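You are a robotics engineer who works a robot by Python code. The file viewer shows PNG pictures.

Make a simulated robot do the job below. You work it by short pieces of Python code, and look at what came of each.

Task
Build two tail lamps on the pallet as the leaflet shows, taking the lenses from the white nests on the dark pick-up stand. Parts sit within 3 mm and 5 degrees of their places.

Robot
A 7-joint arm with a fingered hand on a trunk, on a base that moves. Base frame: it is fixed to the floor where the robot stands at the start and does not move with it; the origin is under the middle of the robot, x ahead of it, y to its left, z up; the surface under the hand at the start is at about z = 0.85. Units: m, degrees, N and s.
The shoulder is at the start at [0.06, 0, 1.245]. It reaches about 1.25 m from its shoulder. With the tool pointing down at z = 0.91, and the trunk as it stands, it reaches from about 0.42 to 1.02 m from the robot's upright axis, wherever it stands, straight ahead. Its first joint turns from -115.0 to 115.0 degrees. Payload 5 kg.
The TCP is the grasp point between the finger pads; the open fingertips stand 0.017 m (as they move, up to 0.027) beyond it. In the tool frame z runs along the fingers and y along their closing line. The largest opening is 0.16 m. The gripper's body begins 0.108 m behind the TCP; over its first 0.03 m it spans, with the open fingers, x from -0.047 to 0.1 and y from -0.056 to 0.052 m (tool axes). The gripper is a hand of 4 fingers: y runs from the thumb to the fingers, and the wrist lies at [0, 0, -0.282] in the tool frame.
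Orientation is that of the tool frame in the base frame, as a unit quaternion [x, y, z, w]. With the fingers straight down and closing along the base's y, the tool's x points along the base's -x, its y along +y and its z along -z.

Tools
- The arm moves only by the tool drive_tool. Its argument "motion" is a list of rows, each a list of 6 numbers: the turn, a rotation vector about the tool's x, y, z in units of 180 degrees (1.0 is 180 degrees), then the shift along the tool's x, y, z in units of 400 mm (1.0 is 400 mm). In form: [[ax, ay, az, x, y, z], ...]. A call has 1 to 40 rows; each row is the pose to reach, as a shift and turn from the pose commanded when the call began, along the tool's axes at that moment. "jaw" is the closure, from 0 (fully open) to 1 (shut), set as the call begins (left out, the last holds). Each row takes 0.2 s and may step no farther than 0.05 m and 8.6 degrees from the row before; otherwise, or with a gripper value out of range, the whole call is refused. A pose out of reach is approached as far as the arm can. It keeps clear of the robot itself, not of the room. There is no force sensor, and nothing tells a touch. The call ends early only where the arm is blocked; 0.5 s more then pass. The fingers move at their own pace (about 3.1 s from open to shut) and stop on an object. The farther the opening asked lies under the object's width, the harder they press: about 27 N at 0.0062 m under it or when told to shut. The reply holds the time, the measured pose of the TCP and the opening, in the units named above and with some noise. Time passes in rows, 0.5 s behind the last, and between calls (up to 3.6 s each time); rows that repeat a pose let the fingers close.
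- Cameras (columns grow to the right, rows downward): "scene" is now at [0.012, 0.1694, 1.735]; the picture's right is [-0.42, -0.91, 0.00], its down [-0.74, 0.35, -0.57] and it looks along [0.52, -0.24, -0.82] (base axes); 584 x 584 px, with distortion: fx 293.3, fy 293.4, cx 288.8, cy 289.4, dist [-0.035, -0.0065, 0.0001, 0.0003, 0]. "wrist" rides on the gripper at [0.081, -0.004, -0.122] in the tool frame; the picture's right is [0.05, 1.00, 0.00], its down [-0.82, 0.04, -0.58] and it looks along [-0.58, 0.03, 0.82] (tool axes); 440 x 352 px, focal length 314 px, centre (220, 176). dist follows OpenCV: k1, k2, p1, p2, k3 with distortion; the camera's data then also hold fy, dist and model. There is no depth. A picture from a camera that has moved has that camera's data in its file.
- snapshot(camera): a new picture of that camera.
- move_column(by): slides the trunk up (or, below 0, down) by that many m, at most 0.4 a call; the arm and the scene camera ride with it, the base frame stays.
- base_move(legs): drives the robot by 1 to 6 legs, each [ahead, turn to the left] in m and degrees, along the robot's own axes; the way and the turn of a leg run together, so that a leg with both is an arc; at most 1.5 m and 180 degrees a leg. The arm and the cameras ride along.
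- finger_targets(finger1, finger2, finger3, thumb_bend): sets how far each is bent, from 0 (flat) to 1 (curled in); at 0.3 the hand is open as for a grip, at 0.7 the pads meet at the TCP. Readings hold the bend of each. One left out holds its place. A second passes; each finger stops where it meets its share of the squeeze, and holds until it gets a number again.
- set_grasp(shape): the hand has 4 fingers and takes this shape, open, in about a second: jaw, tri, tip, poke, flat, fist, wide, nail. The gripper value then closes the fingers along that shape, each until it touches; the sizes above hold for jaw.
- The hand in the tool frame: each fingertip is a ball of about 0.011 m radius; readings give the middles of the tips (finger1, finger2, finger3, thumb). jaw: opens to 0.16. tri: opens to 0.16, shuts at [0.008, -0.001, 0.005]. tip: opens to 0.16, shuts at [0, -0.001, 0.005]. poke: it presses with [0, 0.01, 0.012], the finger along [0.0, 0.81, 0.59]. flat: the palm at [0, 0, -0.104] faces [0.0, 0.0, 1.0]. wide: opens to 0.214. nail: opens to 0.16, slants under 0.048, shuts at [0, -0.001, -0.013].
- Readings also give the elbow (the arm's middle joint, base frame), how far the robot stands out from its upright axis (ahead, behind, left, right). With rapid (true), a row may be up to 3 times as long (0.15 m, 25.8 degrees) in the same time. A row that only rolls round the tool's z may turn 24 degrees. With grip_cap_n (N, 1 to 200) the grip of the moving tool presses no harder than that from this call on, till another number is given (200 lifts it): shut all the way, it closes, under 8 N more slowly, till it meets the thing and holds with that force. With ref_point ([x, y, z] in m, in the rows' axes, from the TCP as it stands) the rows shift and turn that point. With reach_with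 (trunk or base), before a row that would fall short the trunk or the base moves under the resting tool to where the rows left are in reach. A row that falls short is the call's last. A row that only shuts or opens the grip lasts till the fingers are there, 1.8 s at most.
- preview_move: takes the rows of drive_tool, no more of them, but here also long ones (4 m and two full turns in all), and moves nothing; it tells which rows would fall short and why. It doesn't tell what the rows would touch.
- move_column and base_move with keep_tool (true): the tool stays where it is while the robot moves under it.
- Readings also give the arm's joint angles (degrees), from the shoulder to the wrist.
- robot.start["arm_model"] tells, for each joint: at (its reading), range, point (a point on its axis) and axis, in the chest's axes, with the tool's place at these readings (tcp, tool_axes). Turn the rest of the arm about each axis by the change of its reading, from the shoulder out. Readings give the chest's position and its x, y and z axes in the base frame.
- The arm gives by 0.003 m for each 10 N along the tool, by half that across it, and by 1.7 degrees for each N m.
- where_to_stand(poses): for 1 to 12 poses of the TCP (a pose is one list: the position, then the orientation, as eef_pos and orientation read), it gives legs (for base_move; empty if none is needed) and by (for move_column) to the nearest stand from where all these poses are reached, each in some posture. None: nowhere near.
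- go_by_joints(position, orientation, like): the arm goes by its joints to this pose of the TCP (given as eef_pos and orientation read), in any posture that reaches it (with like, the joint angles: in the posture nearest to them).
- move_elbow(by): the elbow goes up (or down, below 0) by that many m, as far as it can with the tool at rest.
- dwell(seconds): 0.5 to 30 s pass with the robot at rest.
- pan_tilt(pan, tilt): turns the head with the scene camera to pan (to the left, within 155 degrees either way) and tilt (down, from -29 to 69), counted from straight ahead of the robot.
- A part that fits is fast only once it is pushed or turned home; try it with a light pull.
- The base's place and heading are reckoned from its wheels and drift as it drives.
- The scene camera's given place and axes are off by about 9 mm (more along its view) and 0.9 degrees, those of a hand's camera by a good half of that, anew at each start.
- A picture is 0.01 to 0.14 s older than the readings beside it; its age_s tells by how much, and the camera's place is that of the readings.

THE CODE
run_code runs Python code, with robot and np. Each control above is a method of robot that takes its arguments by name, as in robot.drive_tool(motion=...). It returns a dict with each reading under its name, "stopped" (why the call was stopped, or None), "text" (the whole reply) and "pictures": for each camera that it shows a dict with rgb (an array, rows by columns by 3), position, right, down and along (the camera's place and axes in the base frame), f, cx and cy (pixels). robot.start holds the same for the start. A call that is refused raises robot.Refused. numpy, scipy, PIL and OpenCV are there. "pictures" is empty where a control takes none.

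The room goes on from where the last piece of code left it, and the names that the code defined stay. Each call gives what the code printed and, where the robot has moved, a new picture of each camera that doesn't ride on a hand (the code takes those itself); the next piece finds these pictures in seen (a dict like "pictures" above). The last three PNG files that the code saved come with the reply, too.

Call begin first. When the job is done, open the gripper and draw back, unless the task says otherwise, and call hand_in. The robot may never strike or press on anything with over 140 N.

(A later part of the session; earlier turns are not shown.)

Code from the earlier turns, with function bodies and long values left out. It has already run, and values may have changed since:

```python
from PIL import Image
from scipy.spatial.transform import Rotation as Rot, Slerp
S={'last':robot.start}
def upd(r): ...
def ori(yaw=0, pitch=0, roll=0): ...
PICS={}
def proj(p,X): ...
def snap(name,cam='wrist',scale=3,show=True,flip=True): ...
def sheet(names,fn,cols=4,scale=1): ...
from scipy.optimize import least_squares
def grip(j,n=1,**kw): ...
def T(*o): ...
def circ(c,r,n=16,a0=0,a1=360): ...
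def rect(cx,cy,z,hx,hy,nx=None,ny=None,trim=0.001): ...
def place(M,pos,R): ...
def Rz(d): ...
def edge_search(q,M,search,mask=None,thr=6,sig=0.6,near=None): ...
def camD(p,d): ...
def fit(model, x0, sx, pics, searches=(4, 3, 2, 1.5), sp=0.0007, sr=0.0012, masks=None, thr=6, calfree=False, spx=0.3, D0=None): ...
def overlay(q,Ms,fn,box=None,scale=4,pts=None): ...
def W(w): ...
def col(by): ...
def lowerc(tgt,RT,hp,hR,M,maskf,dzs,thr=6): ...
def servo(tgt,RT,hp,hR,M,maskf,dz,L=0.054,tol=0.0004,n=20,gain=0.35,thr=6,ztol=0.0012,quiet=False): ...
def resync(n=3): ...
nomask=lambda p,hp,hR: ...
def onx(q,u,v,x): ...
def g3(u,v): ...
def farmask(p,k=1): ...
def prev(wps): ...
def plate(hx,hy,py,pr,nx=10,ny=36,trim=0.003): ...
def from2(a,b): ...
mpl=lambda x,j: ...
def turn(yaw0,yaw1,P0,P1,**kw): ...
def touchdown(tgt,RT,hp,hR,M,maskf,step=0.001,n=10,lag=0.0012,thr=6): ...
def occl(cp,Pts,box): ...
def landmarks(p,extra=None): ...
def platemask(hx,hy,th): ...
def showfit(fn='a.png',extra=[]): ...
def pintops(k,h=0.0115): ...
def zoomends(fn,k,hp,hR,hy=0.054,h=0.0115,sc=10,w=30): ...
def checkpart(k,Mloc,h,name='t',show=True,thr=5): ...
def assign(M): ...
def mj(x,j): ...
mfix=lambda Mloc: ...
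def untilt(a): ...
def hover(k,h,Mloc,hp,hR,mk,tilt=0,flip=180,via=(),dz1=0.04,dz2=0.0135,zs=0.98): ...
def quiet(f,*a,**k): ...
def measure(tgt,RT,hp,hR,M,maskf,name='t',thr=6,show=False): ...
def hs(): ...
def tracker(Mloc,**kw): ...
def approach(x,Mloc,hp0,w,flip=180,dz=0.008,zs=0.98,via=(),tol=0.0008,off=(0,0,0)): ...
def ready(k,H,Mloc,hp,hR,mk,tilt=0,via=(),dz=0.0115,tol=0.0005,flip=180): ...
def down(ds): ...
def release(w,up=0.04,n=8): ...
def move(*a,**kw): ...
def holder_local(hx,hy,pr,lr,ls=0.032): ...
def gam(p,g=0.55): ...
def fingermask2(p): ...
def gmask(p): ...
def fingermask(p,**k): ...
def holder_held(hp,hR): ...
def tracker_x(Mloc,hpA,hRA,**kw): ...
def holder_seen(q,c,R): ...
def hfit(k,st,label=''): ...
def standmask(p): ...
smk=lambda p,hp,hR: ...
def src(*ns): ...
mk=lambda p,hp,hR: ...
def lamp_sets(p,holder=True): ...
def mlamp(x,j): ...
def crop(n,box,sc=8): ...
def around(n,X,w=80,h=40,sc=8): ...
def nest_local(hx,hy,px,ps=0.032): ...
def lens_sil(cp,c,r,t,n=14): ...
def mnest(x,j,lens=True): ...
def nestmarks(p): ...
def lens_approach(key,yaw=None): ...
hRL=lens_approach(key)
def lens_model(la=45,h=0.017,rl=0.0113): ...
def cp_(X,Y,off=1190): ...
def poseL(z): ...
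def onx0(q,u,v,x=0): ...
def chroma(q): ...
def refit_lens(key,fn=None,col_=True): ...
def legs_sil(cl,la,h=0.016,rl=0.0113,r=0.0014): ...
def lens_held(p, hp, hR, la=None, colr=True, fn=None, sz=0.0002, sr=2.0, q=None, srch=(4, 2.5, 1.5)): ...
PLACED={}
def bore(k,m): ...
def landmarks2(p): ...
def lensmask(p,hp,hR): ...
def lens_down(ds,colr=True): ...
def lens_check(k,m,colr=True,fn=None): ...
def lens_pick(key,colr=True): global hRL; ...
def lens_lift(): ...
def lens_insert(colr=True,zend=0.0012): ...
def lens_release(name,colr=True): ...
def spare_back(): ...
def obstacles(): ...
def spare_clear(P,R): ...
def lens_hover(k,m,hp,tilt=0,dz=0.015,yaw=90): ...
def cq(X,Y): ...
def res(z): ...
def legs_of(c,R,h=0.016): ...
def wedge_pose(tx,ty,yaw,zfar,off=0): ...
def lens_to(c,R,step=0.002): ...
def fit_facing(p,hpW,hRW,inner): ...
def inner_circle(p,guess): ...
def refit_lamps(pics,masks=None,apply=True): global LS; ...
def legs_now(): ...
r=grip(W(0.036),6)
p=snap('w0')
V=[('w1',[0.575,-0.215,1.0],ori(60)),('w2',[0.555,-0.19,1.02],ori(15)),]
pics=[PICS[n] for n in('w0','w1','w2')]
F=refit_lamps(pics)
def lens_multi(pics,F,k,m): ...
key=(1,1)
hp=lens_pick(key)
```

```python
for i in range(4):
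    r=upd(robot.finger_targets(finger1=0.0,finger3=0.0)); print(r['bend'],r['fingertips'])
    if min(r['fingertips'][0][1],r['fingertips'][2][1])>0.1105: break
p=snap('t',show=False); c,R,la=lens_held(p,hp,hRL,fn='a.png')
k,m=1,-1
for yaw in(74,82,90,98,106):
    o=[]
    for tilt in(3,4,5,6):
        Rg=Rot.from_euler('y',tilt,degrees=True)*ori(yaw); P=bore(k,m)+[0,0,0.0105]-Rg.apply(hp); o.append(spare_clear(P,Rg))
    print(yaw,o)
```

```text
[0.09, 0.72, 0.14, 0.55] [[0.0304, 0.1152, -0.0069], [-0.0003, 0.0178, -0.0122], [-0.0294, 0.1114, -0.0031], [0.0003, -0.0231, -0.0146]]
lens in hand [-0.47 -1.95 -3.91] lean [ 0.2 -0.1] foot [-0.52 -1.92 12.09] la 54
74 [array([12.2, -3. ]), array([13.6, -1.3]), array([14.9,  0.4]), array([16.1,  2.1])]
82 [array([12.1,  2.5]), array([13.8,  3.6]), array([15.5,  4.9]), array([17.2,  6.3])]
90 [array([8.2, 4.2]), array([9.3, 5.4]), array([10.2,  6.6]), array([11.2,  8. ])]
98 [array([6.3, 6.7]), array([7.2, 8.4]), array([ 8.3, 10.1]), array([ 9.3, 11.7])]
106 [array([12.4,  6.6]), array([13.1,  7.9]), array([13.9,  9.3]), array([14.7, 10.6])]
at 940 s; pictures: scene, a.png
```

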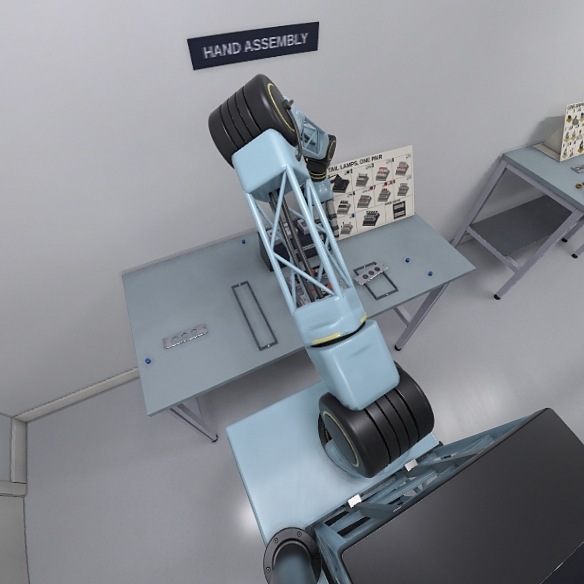

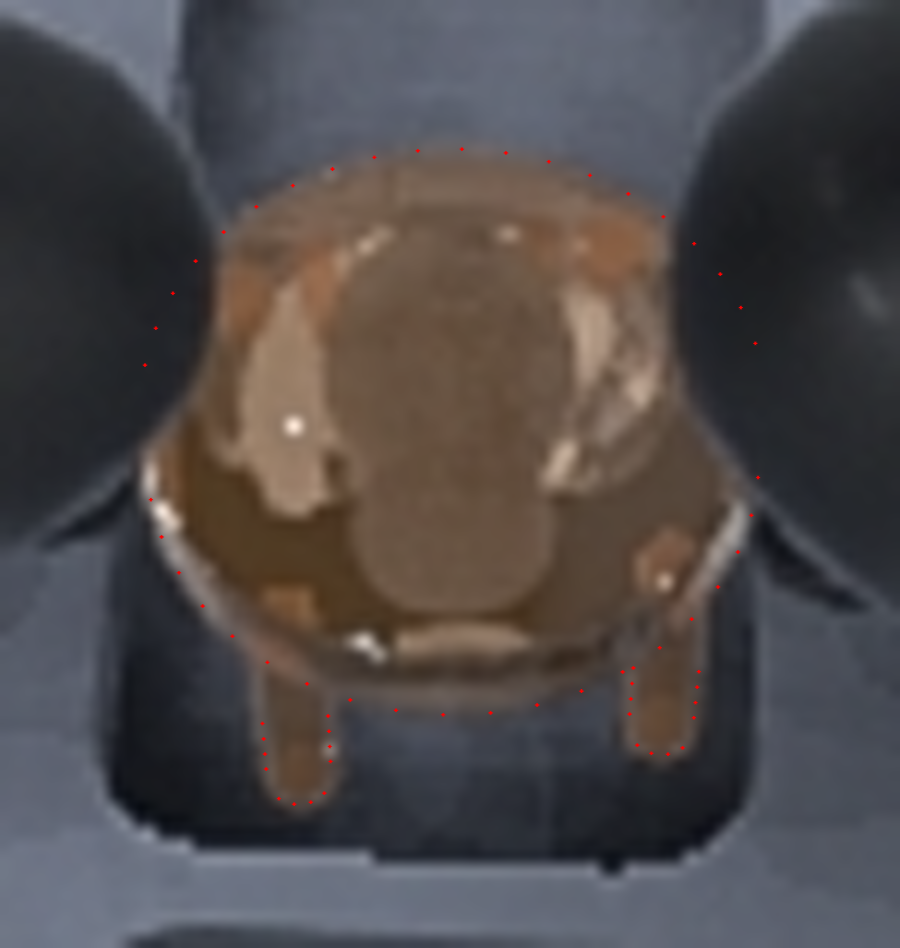

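```python
_lm2=landmarks2
def landmarks2(p):
    M=_lm2(p)
    if S.get('only')==1: return M[(M[:,0]>0.53)|(M[:,2]<0.903)]
    if S.get('only')==-1: return M[(M[:,0]<0.555)|(M[:,2]<0.903)]
    return M
S['only']=1
lens_lift()
p=snap('t',show=False); c,R,la=lens_held(p,hp,hRL)
ft=c-0.016*R.apply([0,0,1.]); hp=np.r_[ft[:2],hp[2]]; print(hp)
tgt,RT,hR=lens_hover(k,m,hp,tilt=3,dz=0.014,yaw=90)
c,R,la=lens_held(S['p'],hp,hR,fn='b.png'); print(S['last']['fingertips'])
ft=c-0.016*R.apply([0,0,1.]); hp=np.r_[ft[:2],hp[2]]; print(hp)
F=refit_lamps([S['p']],[gmask(S['p'])|lensmask(S['p'],hp,hR)],apply=False)
showfit(extra=[circ(bore(k,m),0.0136,30)])
```

```text
lens in hand [-0.4  -1.89 -4.05] lean [0.7 0.5] foot [-0.6  -2.02 11.95] la 57
[-0.00059532 -0.00201893 -0.00405508]
clear [7.7 5. ]
t=945.8 pos=[0.5847, -0.2261, 0.9601] yaw/pitch/roll=[90.0, -0.2, 2.9] w=0.1276 stopped=None j=[-11.2, 44.7, -43.1, 115.8, -135.1, -40.8, -60.8] err mm [ 0.5 -3.  -1.5]
 servo 0 [-0.55 -2.98 34.4 ] [-0.06 -0.19 -0.01] end 3.03 0.21 261
 servo 1 [-2.300e-01  1.000e-02  2.757e+01] [-0.02 -0.19 -0.05] end 0.24 0.23 271
 servo 0 [-2.300e-01  2.000e-02  2.759e+01] [-0.03 -0.2  -0.06] end 0.24 0.22 269
 servo 3 [ 0.71  0.09 14.24] [-0.04 -0.21 -0.05] end 0.72 0.2 267
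lens in hand [-0.07 -1.93 -4.1 ] lean [2.6 0.4] foot [-0.8  -2.04 11.89] la 54
[[0.0298, 0.1157, -0.0073], [-0.0003, 0.0178, -0.0122], [-0.0297, 0.1122, -0.0053], [0.0003, -0.0231, -0.0146]]
[-0.00080316 -0.00203569 -0.00405508]
[[0.23, -0.08, -0.04], [-0.71, 0.43, -0.23]] [[0.05, 0.07, 0.04], [0.07, 0.08, 0.06]] 0.21 362
at 948 s; pictures: scene, b.png, a.png
```

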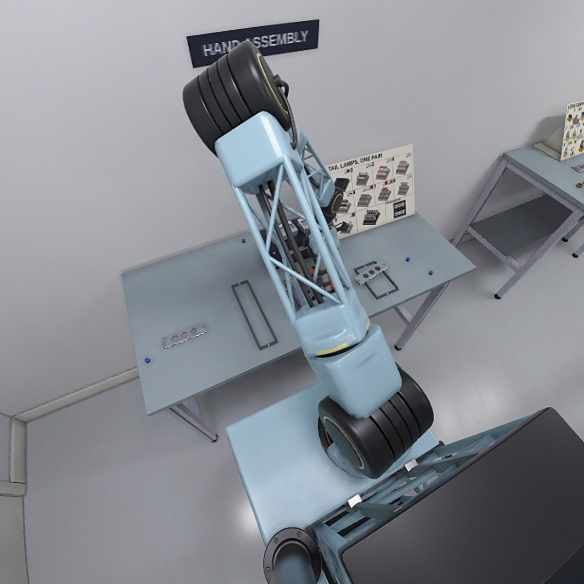

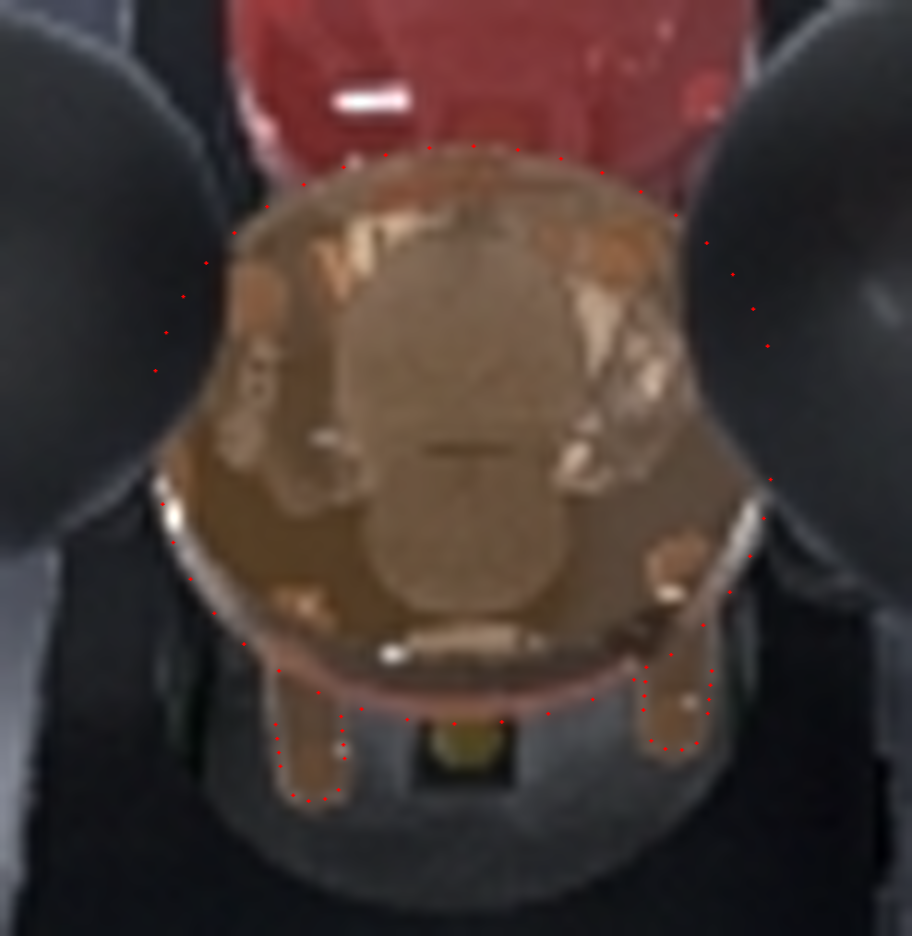

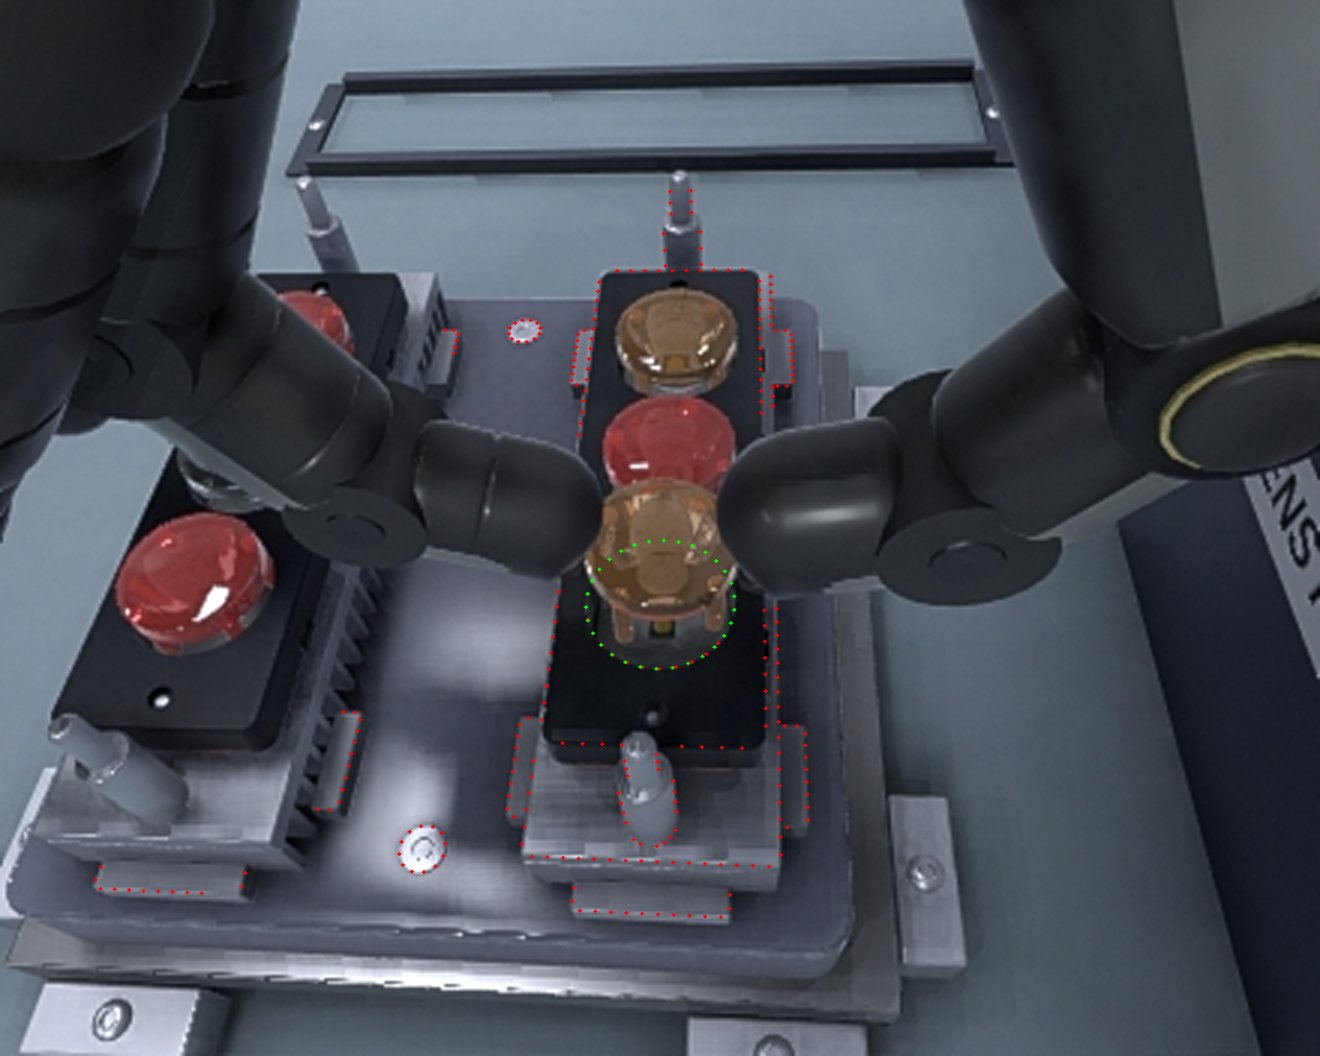

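```python
tgt=tgt+[0.0002,0,0]
ok,e,a=servo(tgt,RT,hp,hR,landmarks2,lensmask,0.012,L=0.01,tol=0.0003,quiet=True,gain=0.3,n=30,ztol=0.0008)
ims=[crop('t',(175,145,265,235),4)]
if ok:
  for d in(-0.0015,-0.0015,-0.0015):
    e,a=lowerc(tgt,RT,hp,hR,landmarks2,lensmask,[d]); S['col']+=d
    c,R,_=lens_held(S['p'],hp,hR,la=la,sr=4); ft=c-0.016*R.apply([0,0,1.]); ims.append(crop('t',(175,145,265,235),4))
    if np.linalg.norm(ft[:2]-hp[:2])>0.0009 or np.hypot(*e[:2])>0.0008: print('halt'); break
Image.fromarray(np.hstack(ims)).save('a.png')
```

```text
servo 0 [ 0.52  0.33 14.22] [-0.03 -0.22 -0.05] end 0.62 0.2 267
 servo 3 [-0.04 -0.23 12.22] [-0.   -0.17 -0.05] end 0.24 0.2 264
 col -1.5 [-0.48  0.02 10.5 ] [-0.03 -0.2  -0.02] 0.22 261 0.1276 None
lens in hand [-0.1  -1.93 -4.  ] lean [2.4 0.3] foot [-0.77 -2.02 11.98] la 54
 col -1.5 [-0.25  0.13  9.75] [-0.02 -0.24 -0.06] 0.21 254 0.1276 None
lens in hand [-0.06 -1.92 -4.01] lean [2.6 0.6] foot [-0.77 -2.08 11.98] la 54
 col -1.5 [-0.14 -0.26  7.21] [ 0.03 -0.22  0.  ] 0.21 260 0.1276 None
lens in hand [-0.18 -1.94 -3.89] lean [ 2.1 -0. ] foot [-0.75 -1.93 12.1 ] la 54
at 952 s; pictures: scene, a.png
```

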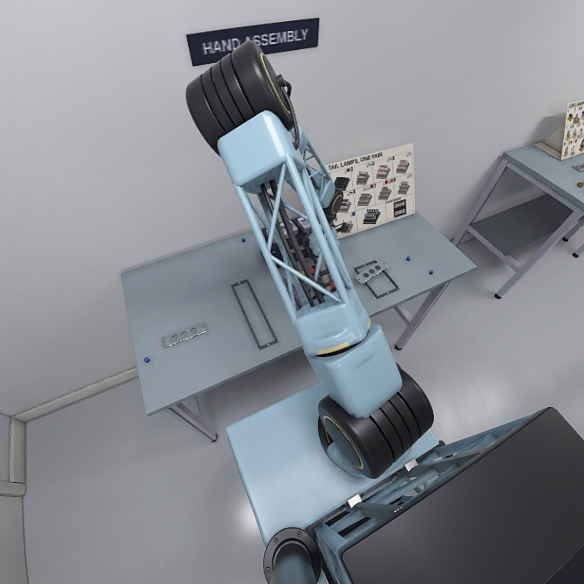

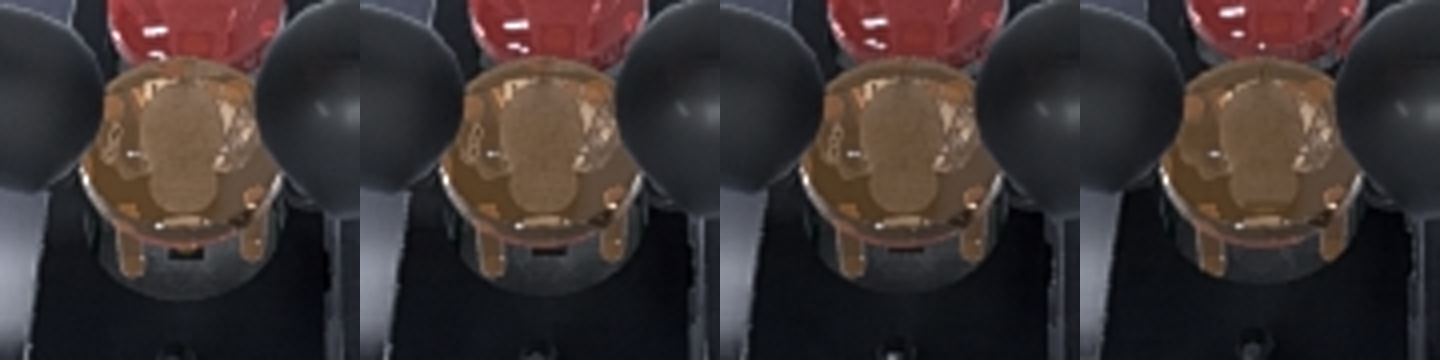

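```python
ims=[]; good=True
for d in(-0.002,-0.002):
    e,a=lowerc(tgt,RT,hp,hR,landmarks2,lensmask,[d]); S['col']+=d
    c,R,_=lens_held(S['p'],hp,hR,la=la,sr=4); ft=c-0.016*R.apply([0,0,1.]); ims.append(crop('t',(175,145,265,235),4))
    if np.linalg.norm(ft[:2]-hp[:2])>0.0009 or np.hypot(*e[:2])>0.0009: print('halt'); good=False; break
Image.fromarray(np.hstack(ims)).save('a.png')
if good: lens_release('amber')
```

```text
col -2.0 [-0.12 -0.2   5.74] [ 0.   -0.25 -0.02] 0.21 261 0.1276 None
lens in hand [-0.16 -1.93 -3.94] lean [ 2.5 -0.7] foot [-0.85 -1.72 12.05] la 54
 col -2.0 [0.03 0.1  3.31] [-0.08 -0.23  0.02] 0.23 265 0.1276 None
lens in hand [-0.3  -2.26 -3.98] lean [ 1.2 -2.9] foot [-0.64 -1.44 11.99] la 54
0.0356 nail
t=957.5 pos=[0.585, -0.2235, 0.9584] yaw/pitch/roll=[89.8, -0.2, 2.9] w=0.0356 stopped=None j=[-11.0, 44.3, -42.6, 115.9, -135.7, -40.4, -60.3] err mm [ 1.1 -0.6 -0.3]
lens 1,-1 dpos [0.42 0.25 0.71] drot [0. 0. 0.] rms 0.228 37 / 40
at 957 s; pictures: scene, a.png, b.png
```

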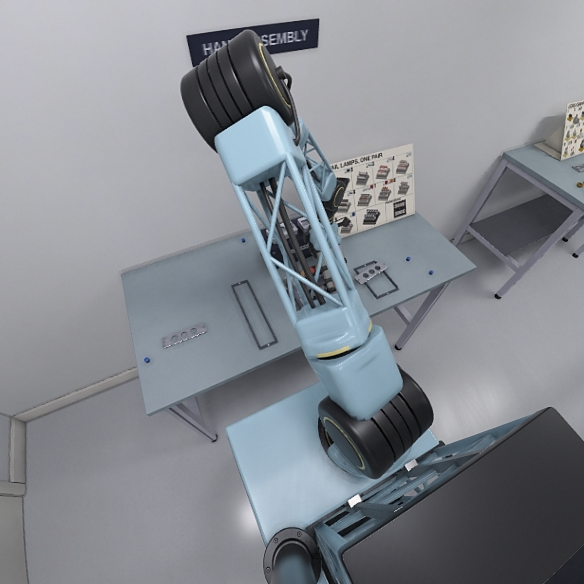

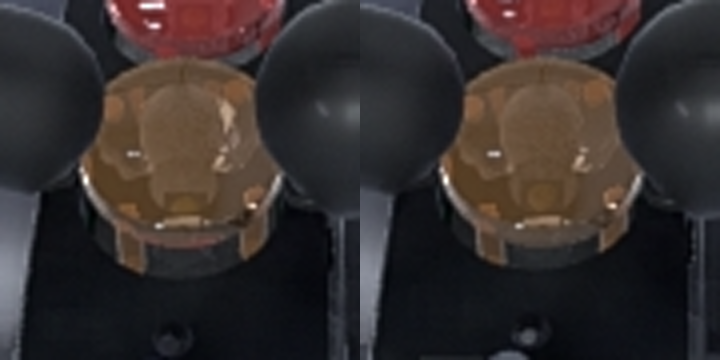

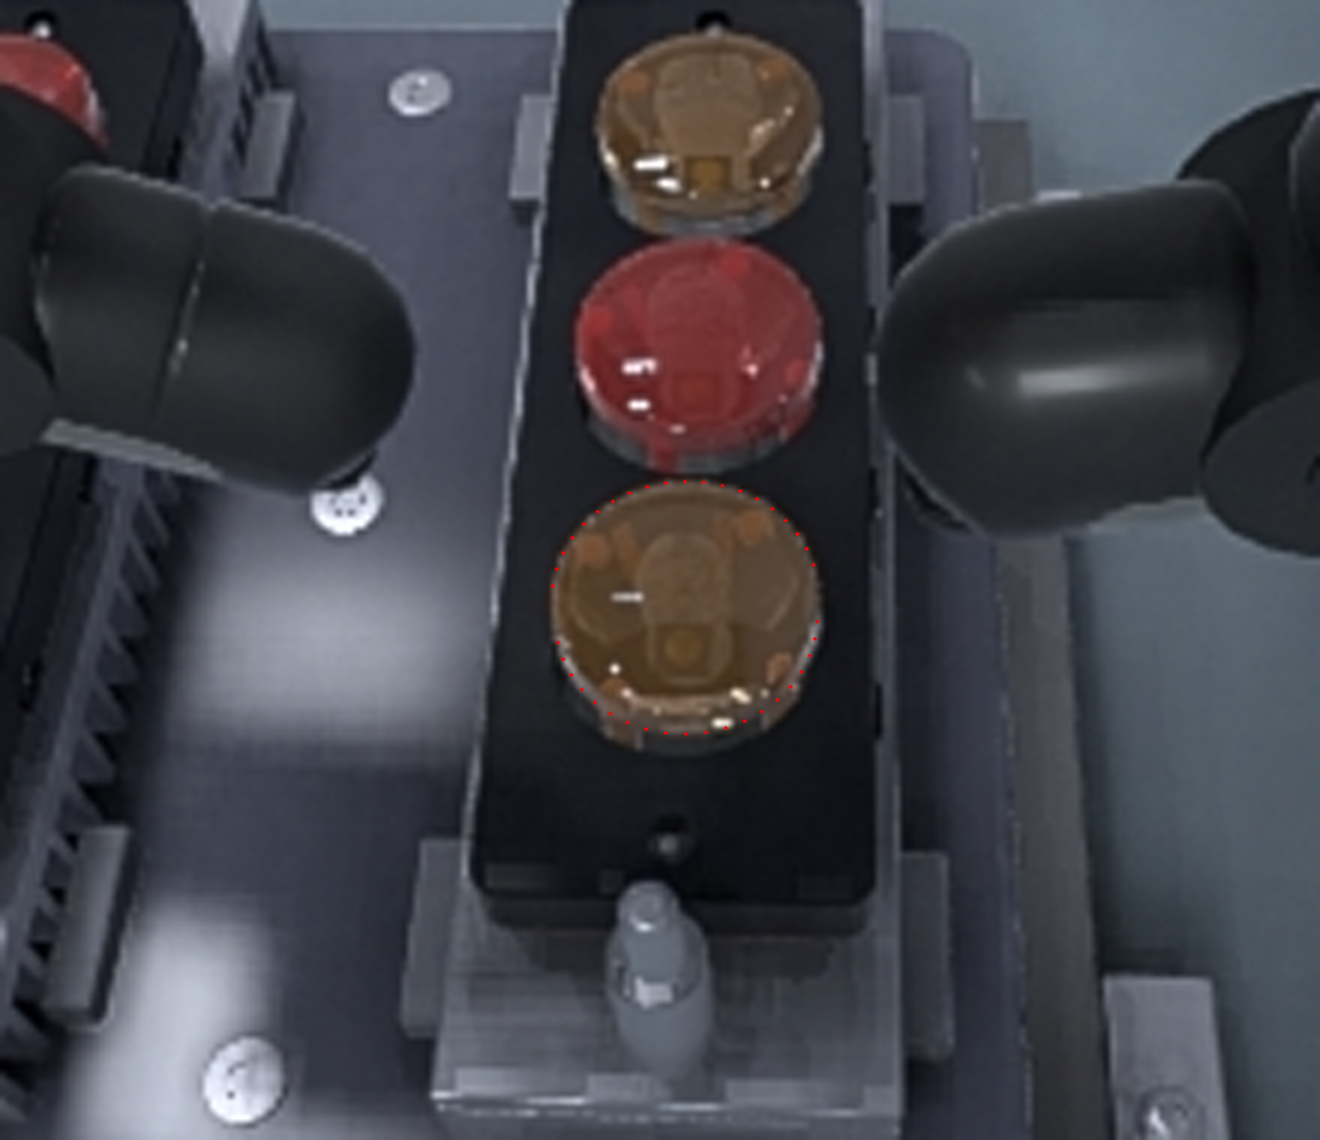

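```python
S['only']=None
move(np.r_[S['cmd'][0][:2],1.0],ori(90),step=0.02,jaw=0)
V=[('x0',[0.545,-0.215,0.985],ori(90)),('x1',[0.545,-0.25,0.99],ori(90,20)),('x2',[0.53,-0.21,1.0],ori(45)),('x3',[0.52,-0.19,1.0],ori(0)),('x4',[0.50,-0.19,0.99],ori(0,15))]
print(prev([(P,R) for _,P,R in V]))
```

```text
t=958.6 pos=[0.5843, -0.2242, 1.0002] yaw/pitch/roll=[89.9, -0.2, -0.0] w=0.099 stopped=None j=[-12.6, 39.4, -44.8, 117.8, -136.8, -40.5, -60.4] err mm [ 0.4 -1.3  0.2]
every row is in reach
fingertips at the last pose, as now bent (base frame): [[0.468, -0.065, 0.996], [0.503, -0.128, 0.982], [0.527, -0.069, 1.009], [0.503, -0.255, 0.985]]
at 959 s; pictures: scene
```

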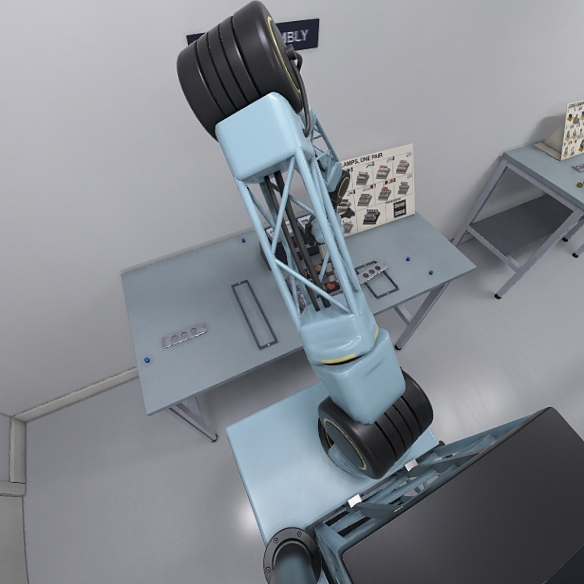

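```python
for n,P,R in V:
    move(P,R,step=0.03,hold=2); snap(n,show=n in('x1','x4'))
pics=[PICS[n] for n,_,_ in V]
F=refit_lamps(pics); FR=F
for (k_,m_) in PLACED: lens_multi(pics,F,k_,m_)
```

```text
t=960.5 pos=[0.5436, -0.2151, 0.9848] yaw/pitch/roll=[89.9, -0.1, -0.1] w=0.1596 stopped=None j=[-11.9, 37.5, -43.4, 123.8, -134.6, -35.8, -64.4] err mm [-1.4 -0.1 -0.2]
t=962.0 pos=[0.5454, -0.2501, 0.9892] yaw/pitch/roll=[90.1, 19.8, -0.1] w=0.1596 stopped=None j=[6.7, 41.0, -36.6, 114.2, -131.9, -56.7, -75.1] err mm [ 0.4 -0.1 -0.8]
t=964.1 pos=[0.5306, -0.2098, 0.9993] yaw/pitch/roll=[44.9, -0.0, -0.1] w=0.1596 stopped=None j=[-19.6, 39.6, -53.4, 125.7, -128.2, -40.6, -25.3] err mm [ 0.6  0.2 -0.7]
t=965.7 pos=[0.52, -0.191, 0.9998] yaw/pitch/roll=[-0.1, 0.1, -0.2] w=0.1596 stopped=None j=[-28.0, 44.6, -62.4, 128.1, -119.8, -45.7, 14.0] err mm [ 0.  -1.  -0.2]
t=966.7 pos=[0.5017, -0.1893, 0.9895] yaw/pitch/roll=[-0.1, 14.8, 0.0] w=0.1596 stopped=None j=[-19.5, 34.9, -53.6, 139.5, -93.5, -33.7, -16.3] err mm [ 1.7  0.7 -0.5]
[[0.03, 0.05, 0.03], [-0.09, 0.07, -0.09]] [[0.02, 0.03, 0.02], [0.02, 0.03, 0.02]] 0.187 2589
-1 1 red xyz [ 0.24 -0.5   0.54] tilt [1.6 0.2] 192
-1 0 clear xyz [0.5  0.42 0.91] tilt [-1.6  0.6] 198
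-1 -1 red xyz [0.73 0.58 0.66] tilt [-2.   2.1] 190
1 1 amber xyz [ 0.7  -0.17  0.41] tilt [3.6 0. ] 190
1 0 red xyz [0.56 0.05 0.41] tilt [ 0.7 -1.2] 183
1 -1 amber xyz [0.56 0.22 0.37] tilt [ 0.6 -1.5] 190
at 967 s; pictures: scene, x1.png, x4.png
```

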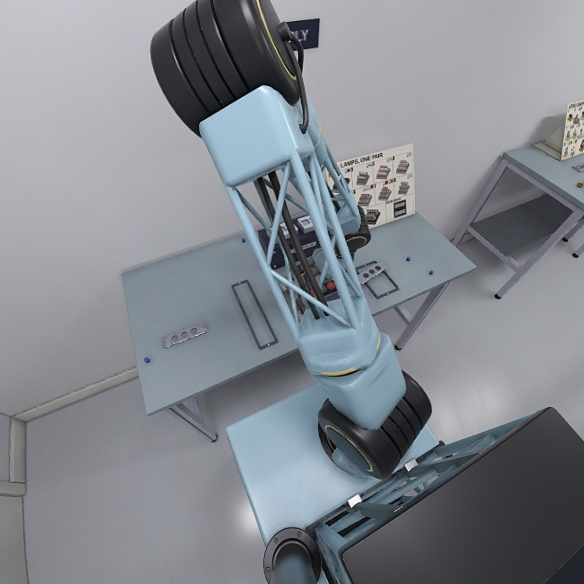

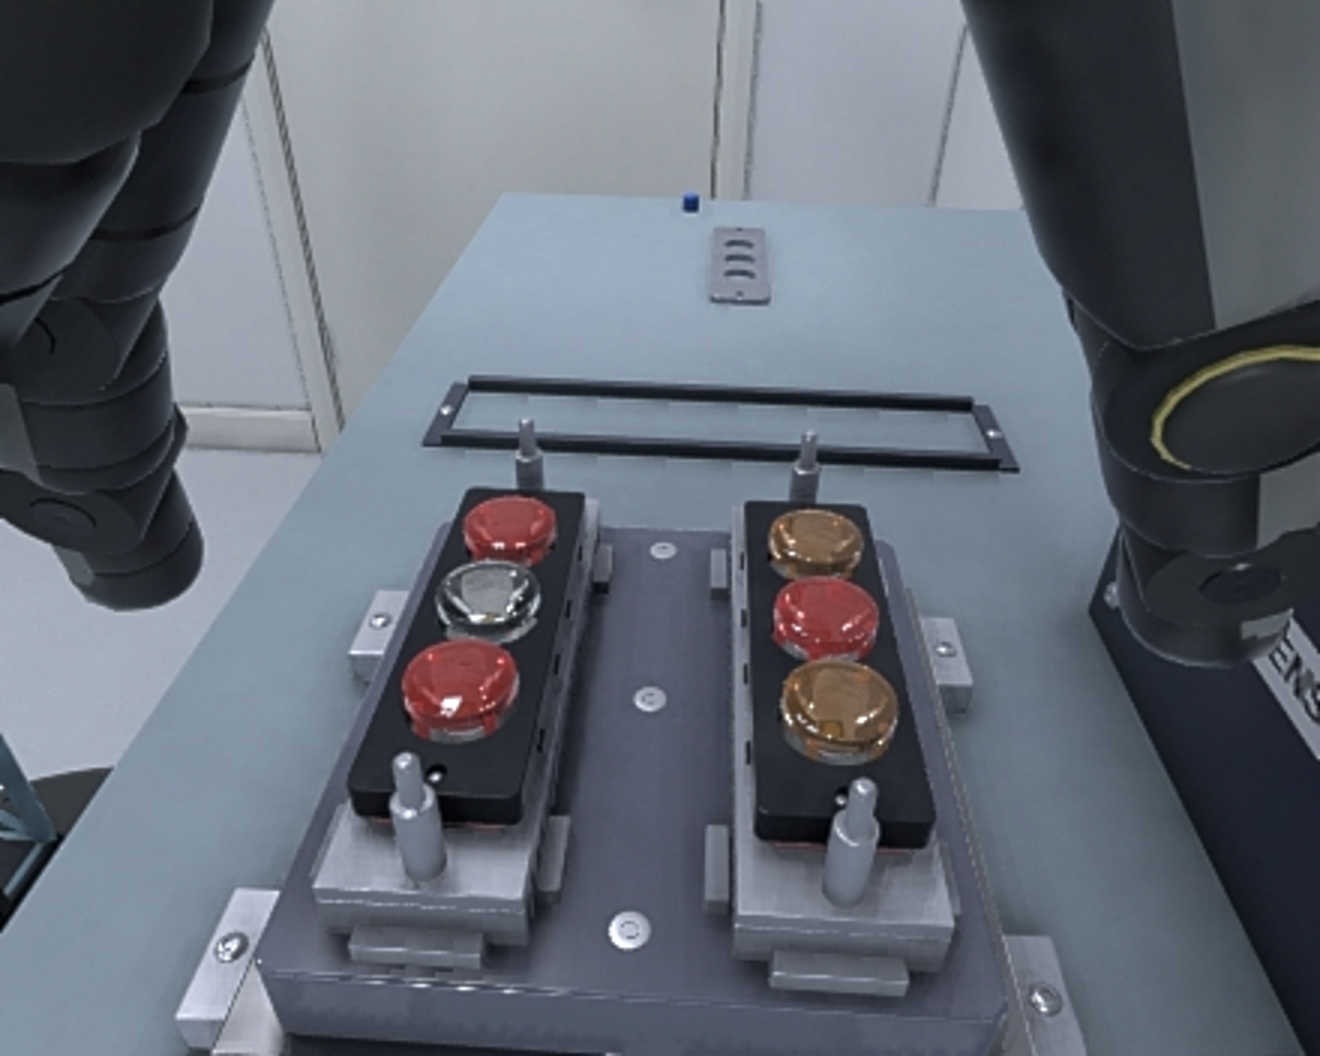

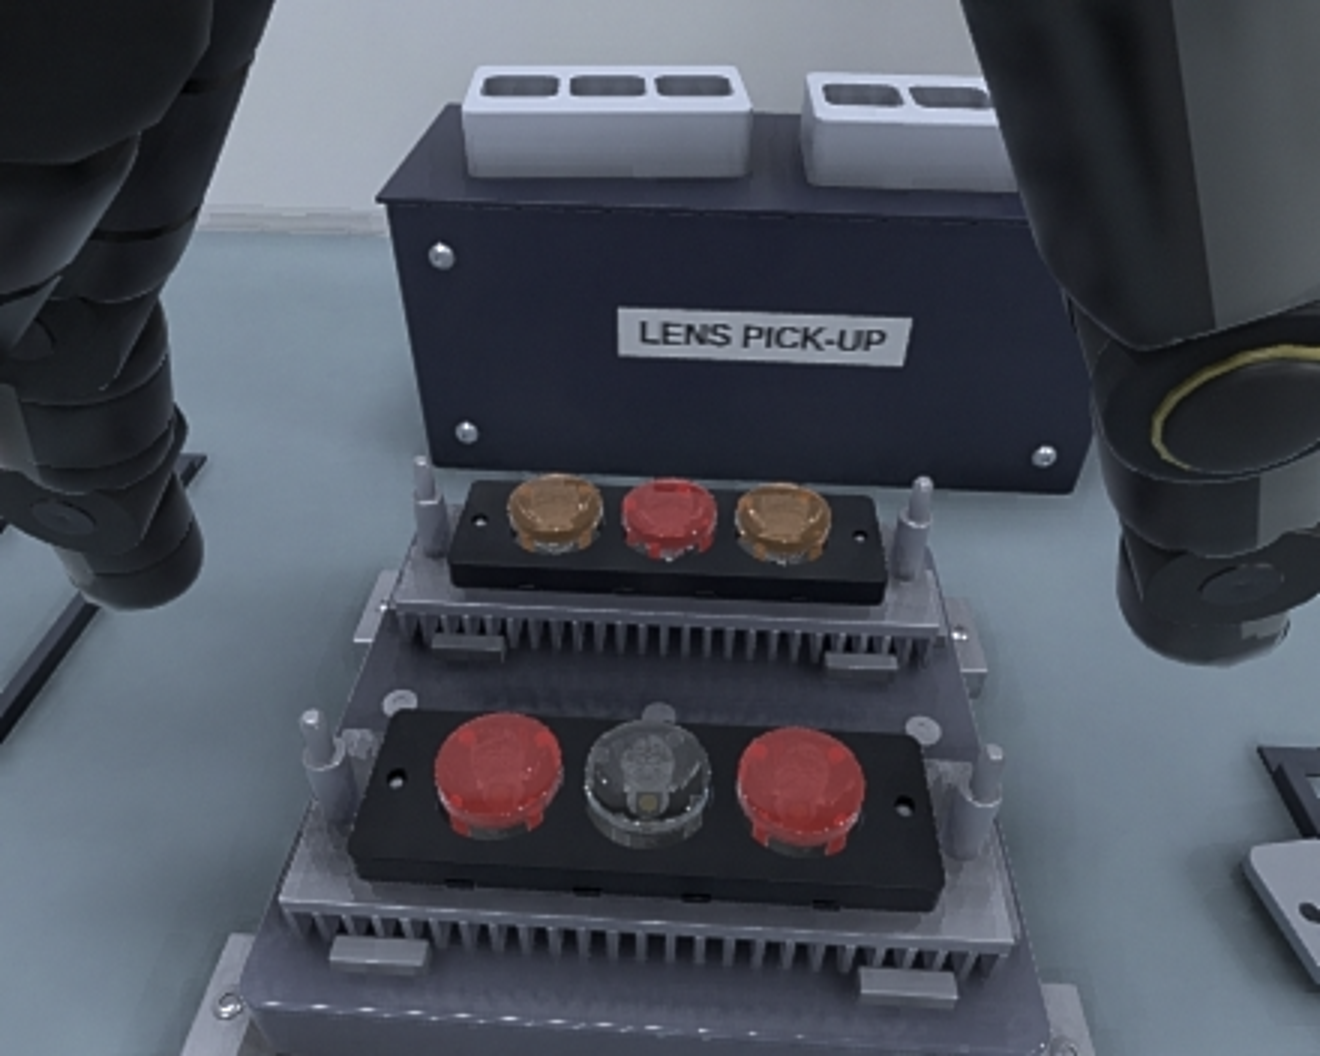

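```python
V=[('b0',[0.54,-0.425,0.97],ori(10)),('b1',[0.54,-0.44,0.96],ori(55)),('b2',[0.535,-0.44,0.95],ori(100))]
print(prev([([0.53,-0.2,1.02],ori(0)),([0.54,-0.425,1.02],ori(10))]+[(P,R) for _,P,R in V]))
move([0.53,-0.2,1.02],ori(0),step=0.03); move([0.54,-0.425,1.02],ori(10),step=0.04,jaw=W(0.12))
for n,P,R in V:
    move(P,R,step=0.03,hold=2); snap(n,show=n in('b0','b2'))
```

```text
every row is in reach
fingertips at the last pose, as now bent (base frame): [[0.418, -0.492, 0.964], [0.447, -0.456, 0.943], [0.408, -0.433, 0.964], [0.628, -0.424, 0.946]]
t=967.5 pos=[0.5309, -0.1999, 1.0196] yaw/pitch/roll=[0.1, 0.3, -0.0] w=0.1596 stopped=None j=[-27.8, 43.3, -63.8, 126.3, -123.0, -47.5, 15.8] err mm [ 0.9  0.1 -0.4]
t=969.2 pos=[0.543, -0.4261, 1.0186] yaw/pitch/roll=[9.9, 0.0, 0.2] w=0.1197 stopped=None j=[0.4, 51.2, -58.4, 106.1, -126.3, -55.9, -3.6] err mm [ 3.  -1.1 -1.4]
t=970.3 pos=[0.538, -0.4261, 0.9719] yaw/pitch/roll=[10.0, 0.2, -0.0] w=0.1207 stopped=None j=[2.1, 53.9, -55.2, 107.3, -122.4, -52.1, -6.4] err mm [-2.  -1.1  1.9]
t=972.0 pos=[0.5391, -0.4408, 0.9602] yaw/pitch/roll=[55.3, -0.3, 0.0] w=0.1207 stopped=None j=[8.6, 50.9, -46.6, 105.6, -129.6, -46.7, -47.3] err mm [-0.9 -0.8  0.2]
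t=973.7 pos=[0.5335, -0.4405, 0.9502] yaw/pitch/roll=[100.4, -0.3, 0.0] w=0.1207 stopped=None j=[15.7, 47.0, -36.1, 106.2, -138.9, -40.4, -85.9] err mm [-1.5 -0.5  0.2]
at 974 s; pictures: scene, b0.png, b2.png
```

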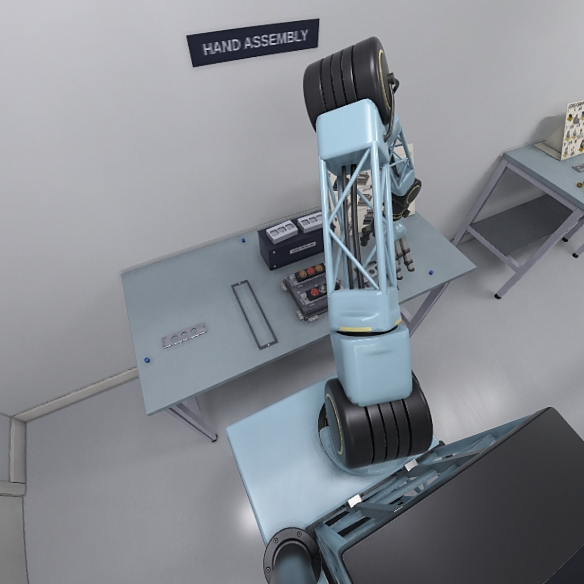

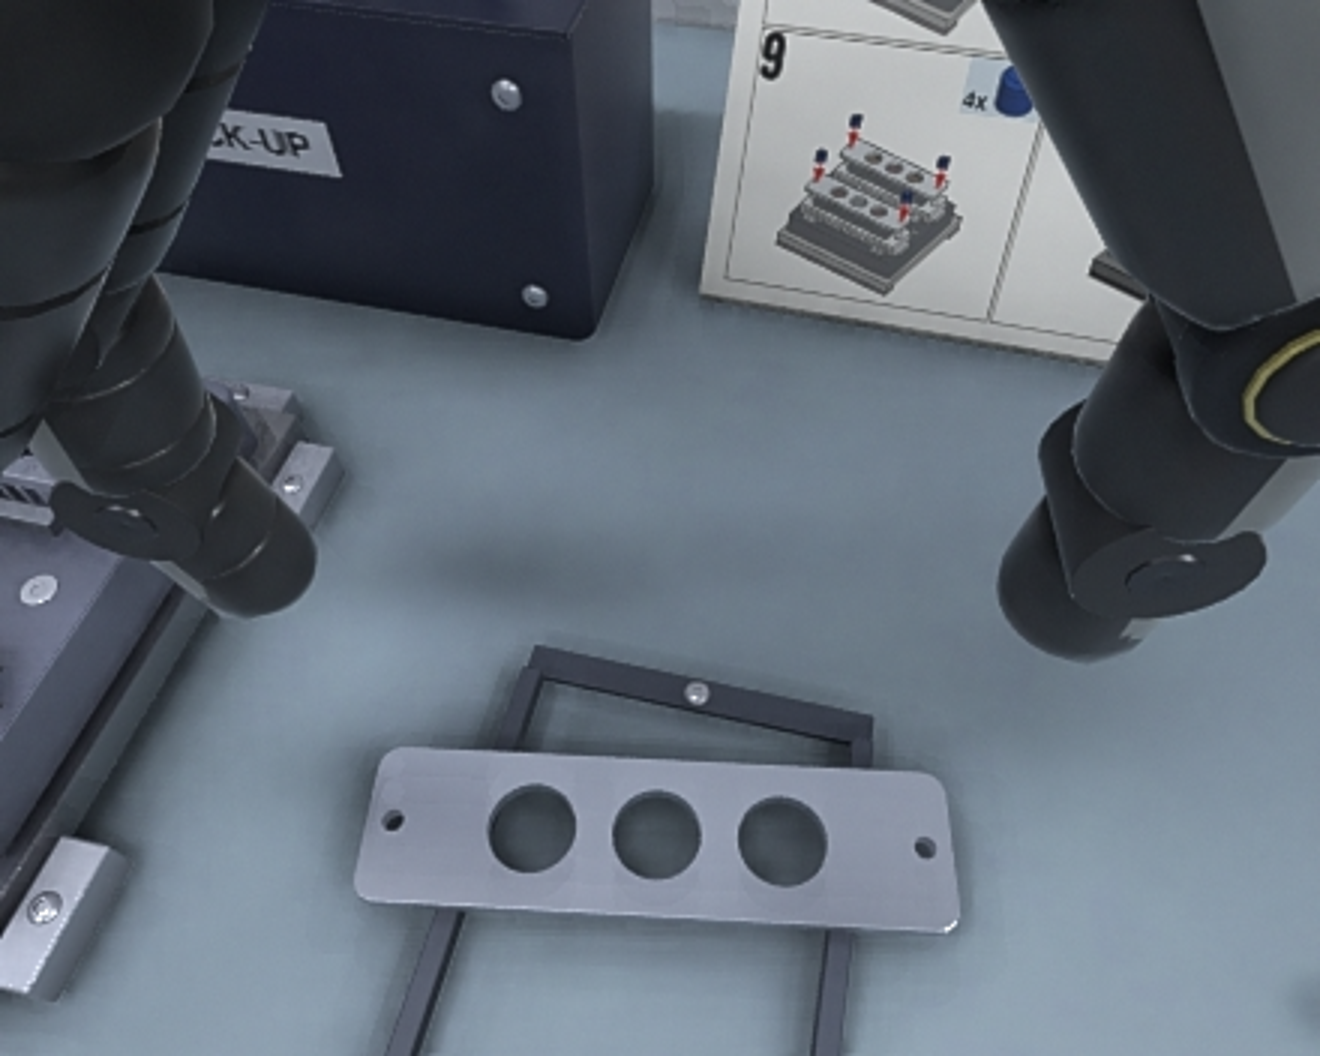

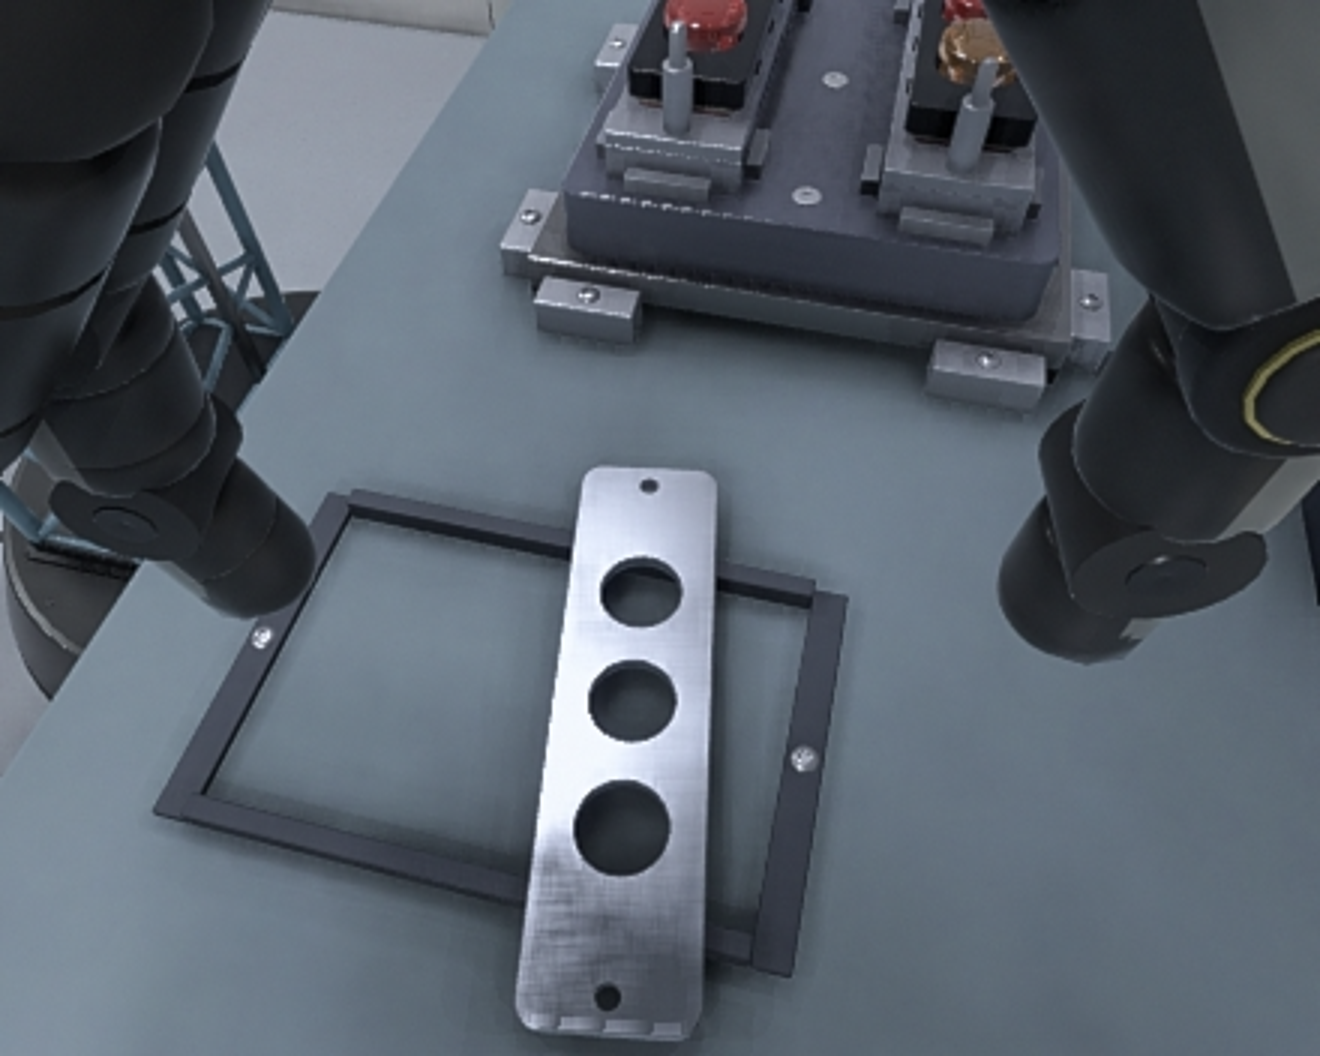

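```python
a_=T(('b0',393,821),('b2',649,486)); b_=T(('b0',925,848),('b2',608,997)); print(a_,b_)
def bezel_local(hx,hy,py,pr,lr):
    return np.vstack([rect(0,0,0,hx,hy,8,40,0.007)]+[circ((0,s_*py,0),pr,12) for s_ in(-1,1)]+[circ((0,i*.032,0),lr,24) for i in(-1,0,1)])
mbz=lambda x,j: place(bezel_local(*x[4:]),x[:3],Rz(x[3]))
c=(a_[0]+b_[0])/2; d=a_[0]-b_[0]; x0=np.r_[c,np.degrees(np.arctan2(-d[0],d[1])),0.02,0.076,np.linalg.norm(d)/2,0.0028,0.0113]; print(x0)
pics=[PICS[n] for n in('b0','b1','b2')]
F=fit(mbz,x0,[.003,.003,.003,2,.003,.003,.002,.001,.002],pics,searches=(5,3,2,1.5),masks=[gmask(p) for p in pics],thr=5)
print(np.round(F['x'],4),np.round(F['sd']*1e3,2),F['rms'],F['n'],np.round(F['D']*1e3,1)); BZ=F['x'].copy(); FB=F
Image.fromarray(np.hstack([overlay(camD(pics[j],F['D'][j]),mbz(BZ,j),None,box=b,scale=4) for j,b in((1,(110,140,330,352)),(2,(110,140,330,352)))])).save('a.png')
Image.fromarray(crop('b1',(130,150,330,352),6)).save('b.png')
```

```text
(array([ 0.514 , -0.3626,  0.8641]), [[0.2, 0.3], [0.2, -0.2]]) (array([ 0.5374, -0.496 ,  0.8636]), [[0.4, 0.4], [0.5, -0.5]])
[ 5.25700000e-01 -4.29300000e-01  8.63850000e-01  9.94916465e+00
  2.00000000e-02  7.60000000e-02  6.77188489e-02  2.80000000e-03
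  1.13000000e-02]
[ 5.2570e-01 -4.2870e-01  8.6350e-01  9.9013e+00  1.9900e-02  7.4700e-02
  6.8000e-02  2.6000e-03  1.1300e-02] [4.300e-01 4.300e-01 4.600e-01 4.454e+01 3.000e-02 8.000e-02 8.000e-02
 3.000e-02 2.000e-02] 0.09752466562473028 576 [[ 0.6  0.2  0.2  0.3  0.9 -1.2]
 [-0.3 -0.7  0.2 -0.1  0.   0.6]
 [ 0.2  0.3 -0.6  0.3 -0.3  0.9]]
at 974 s; pictures: a.png, b.png
```

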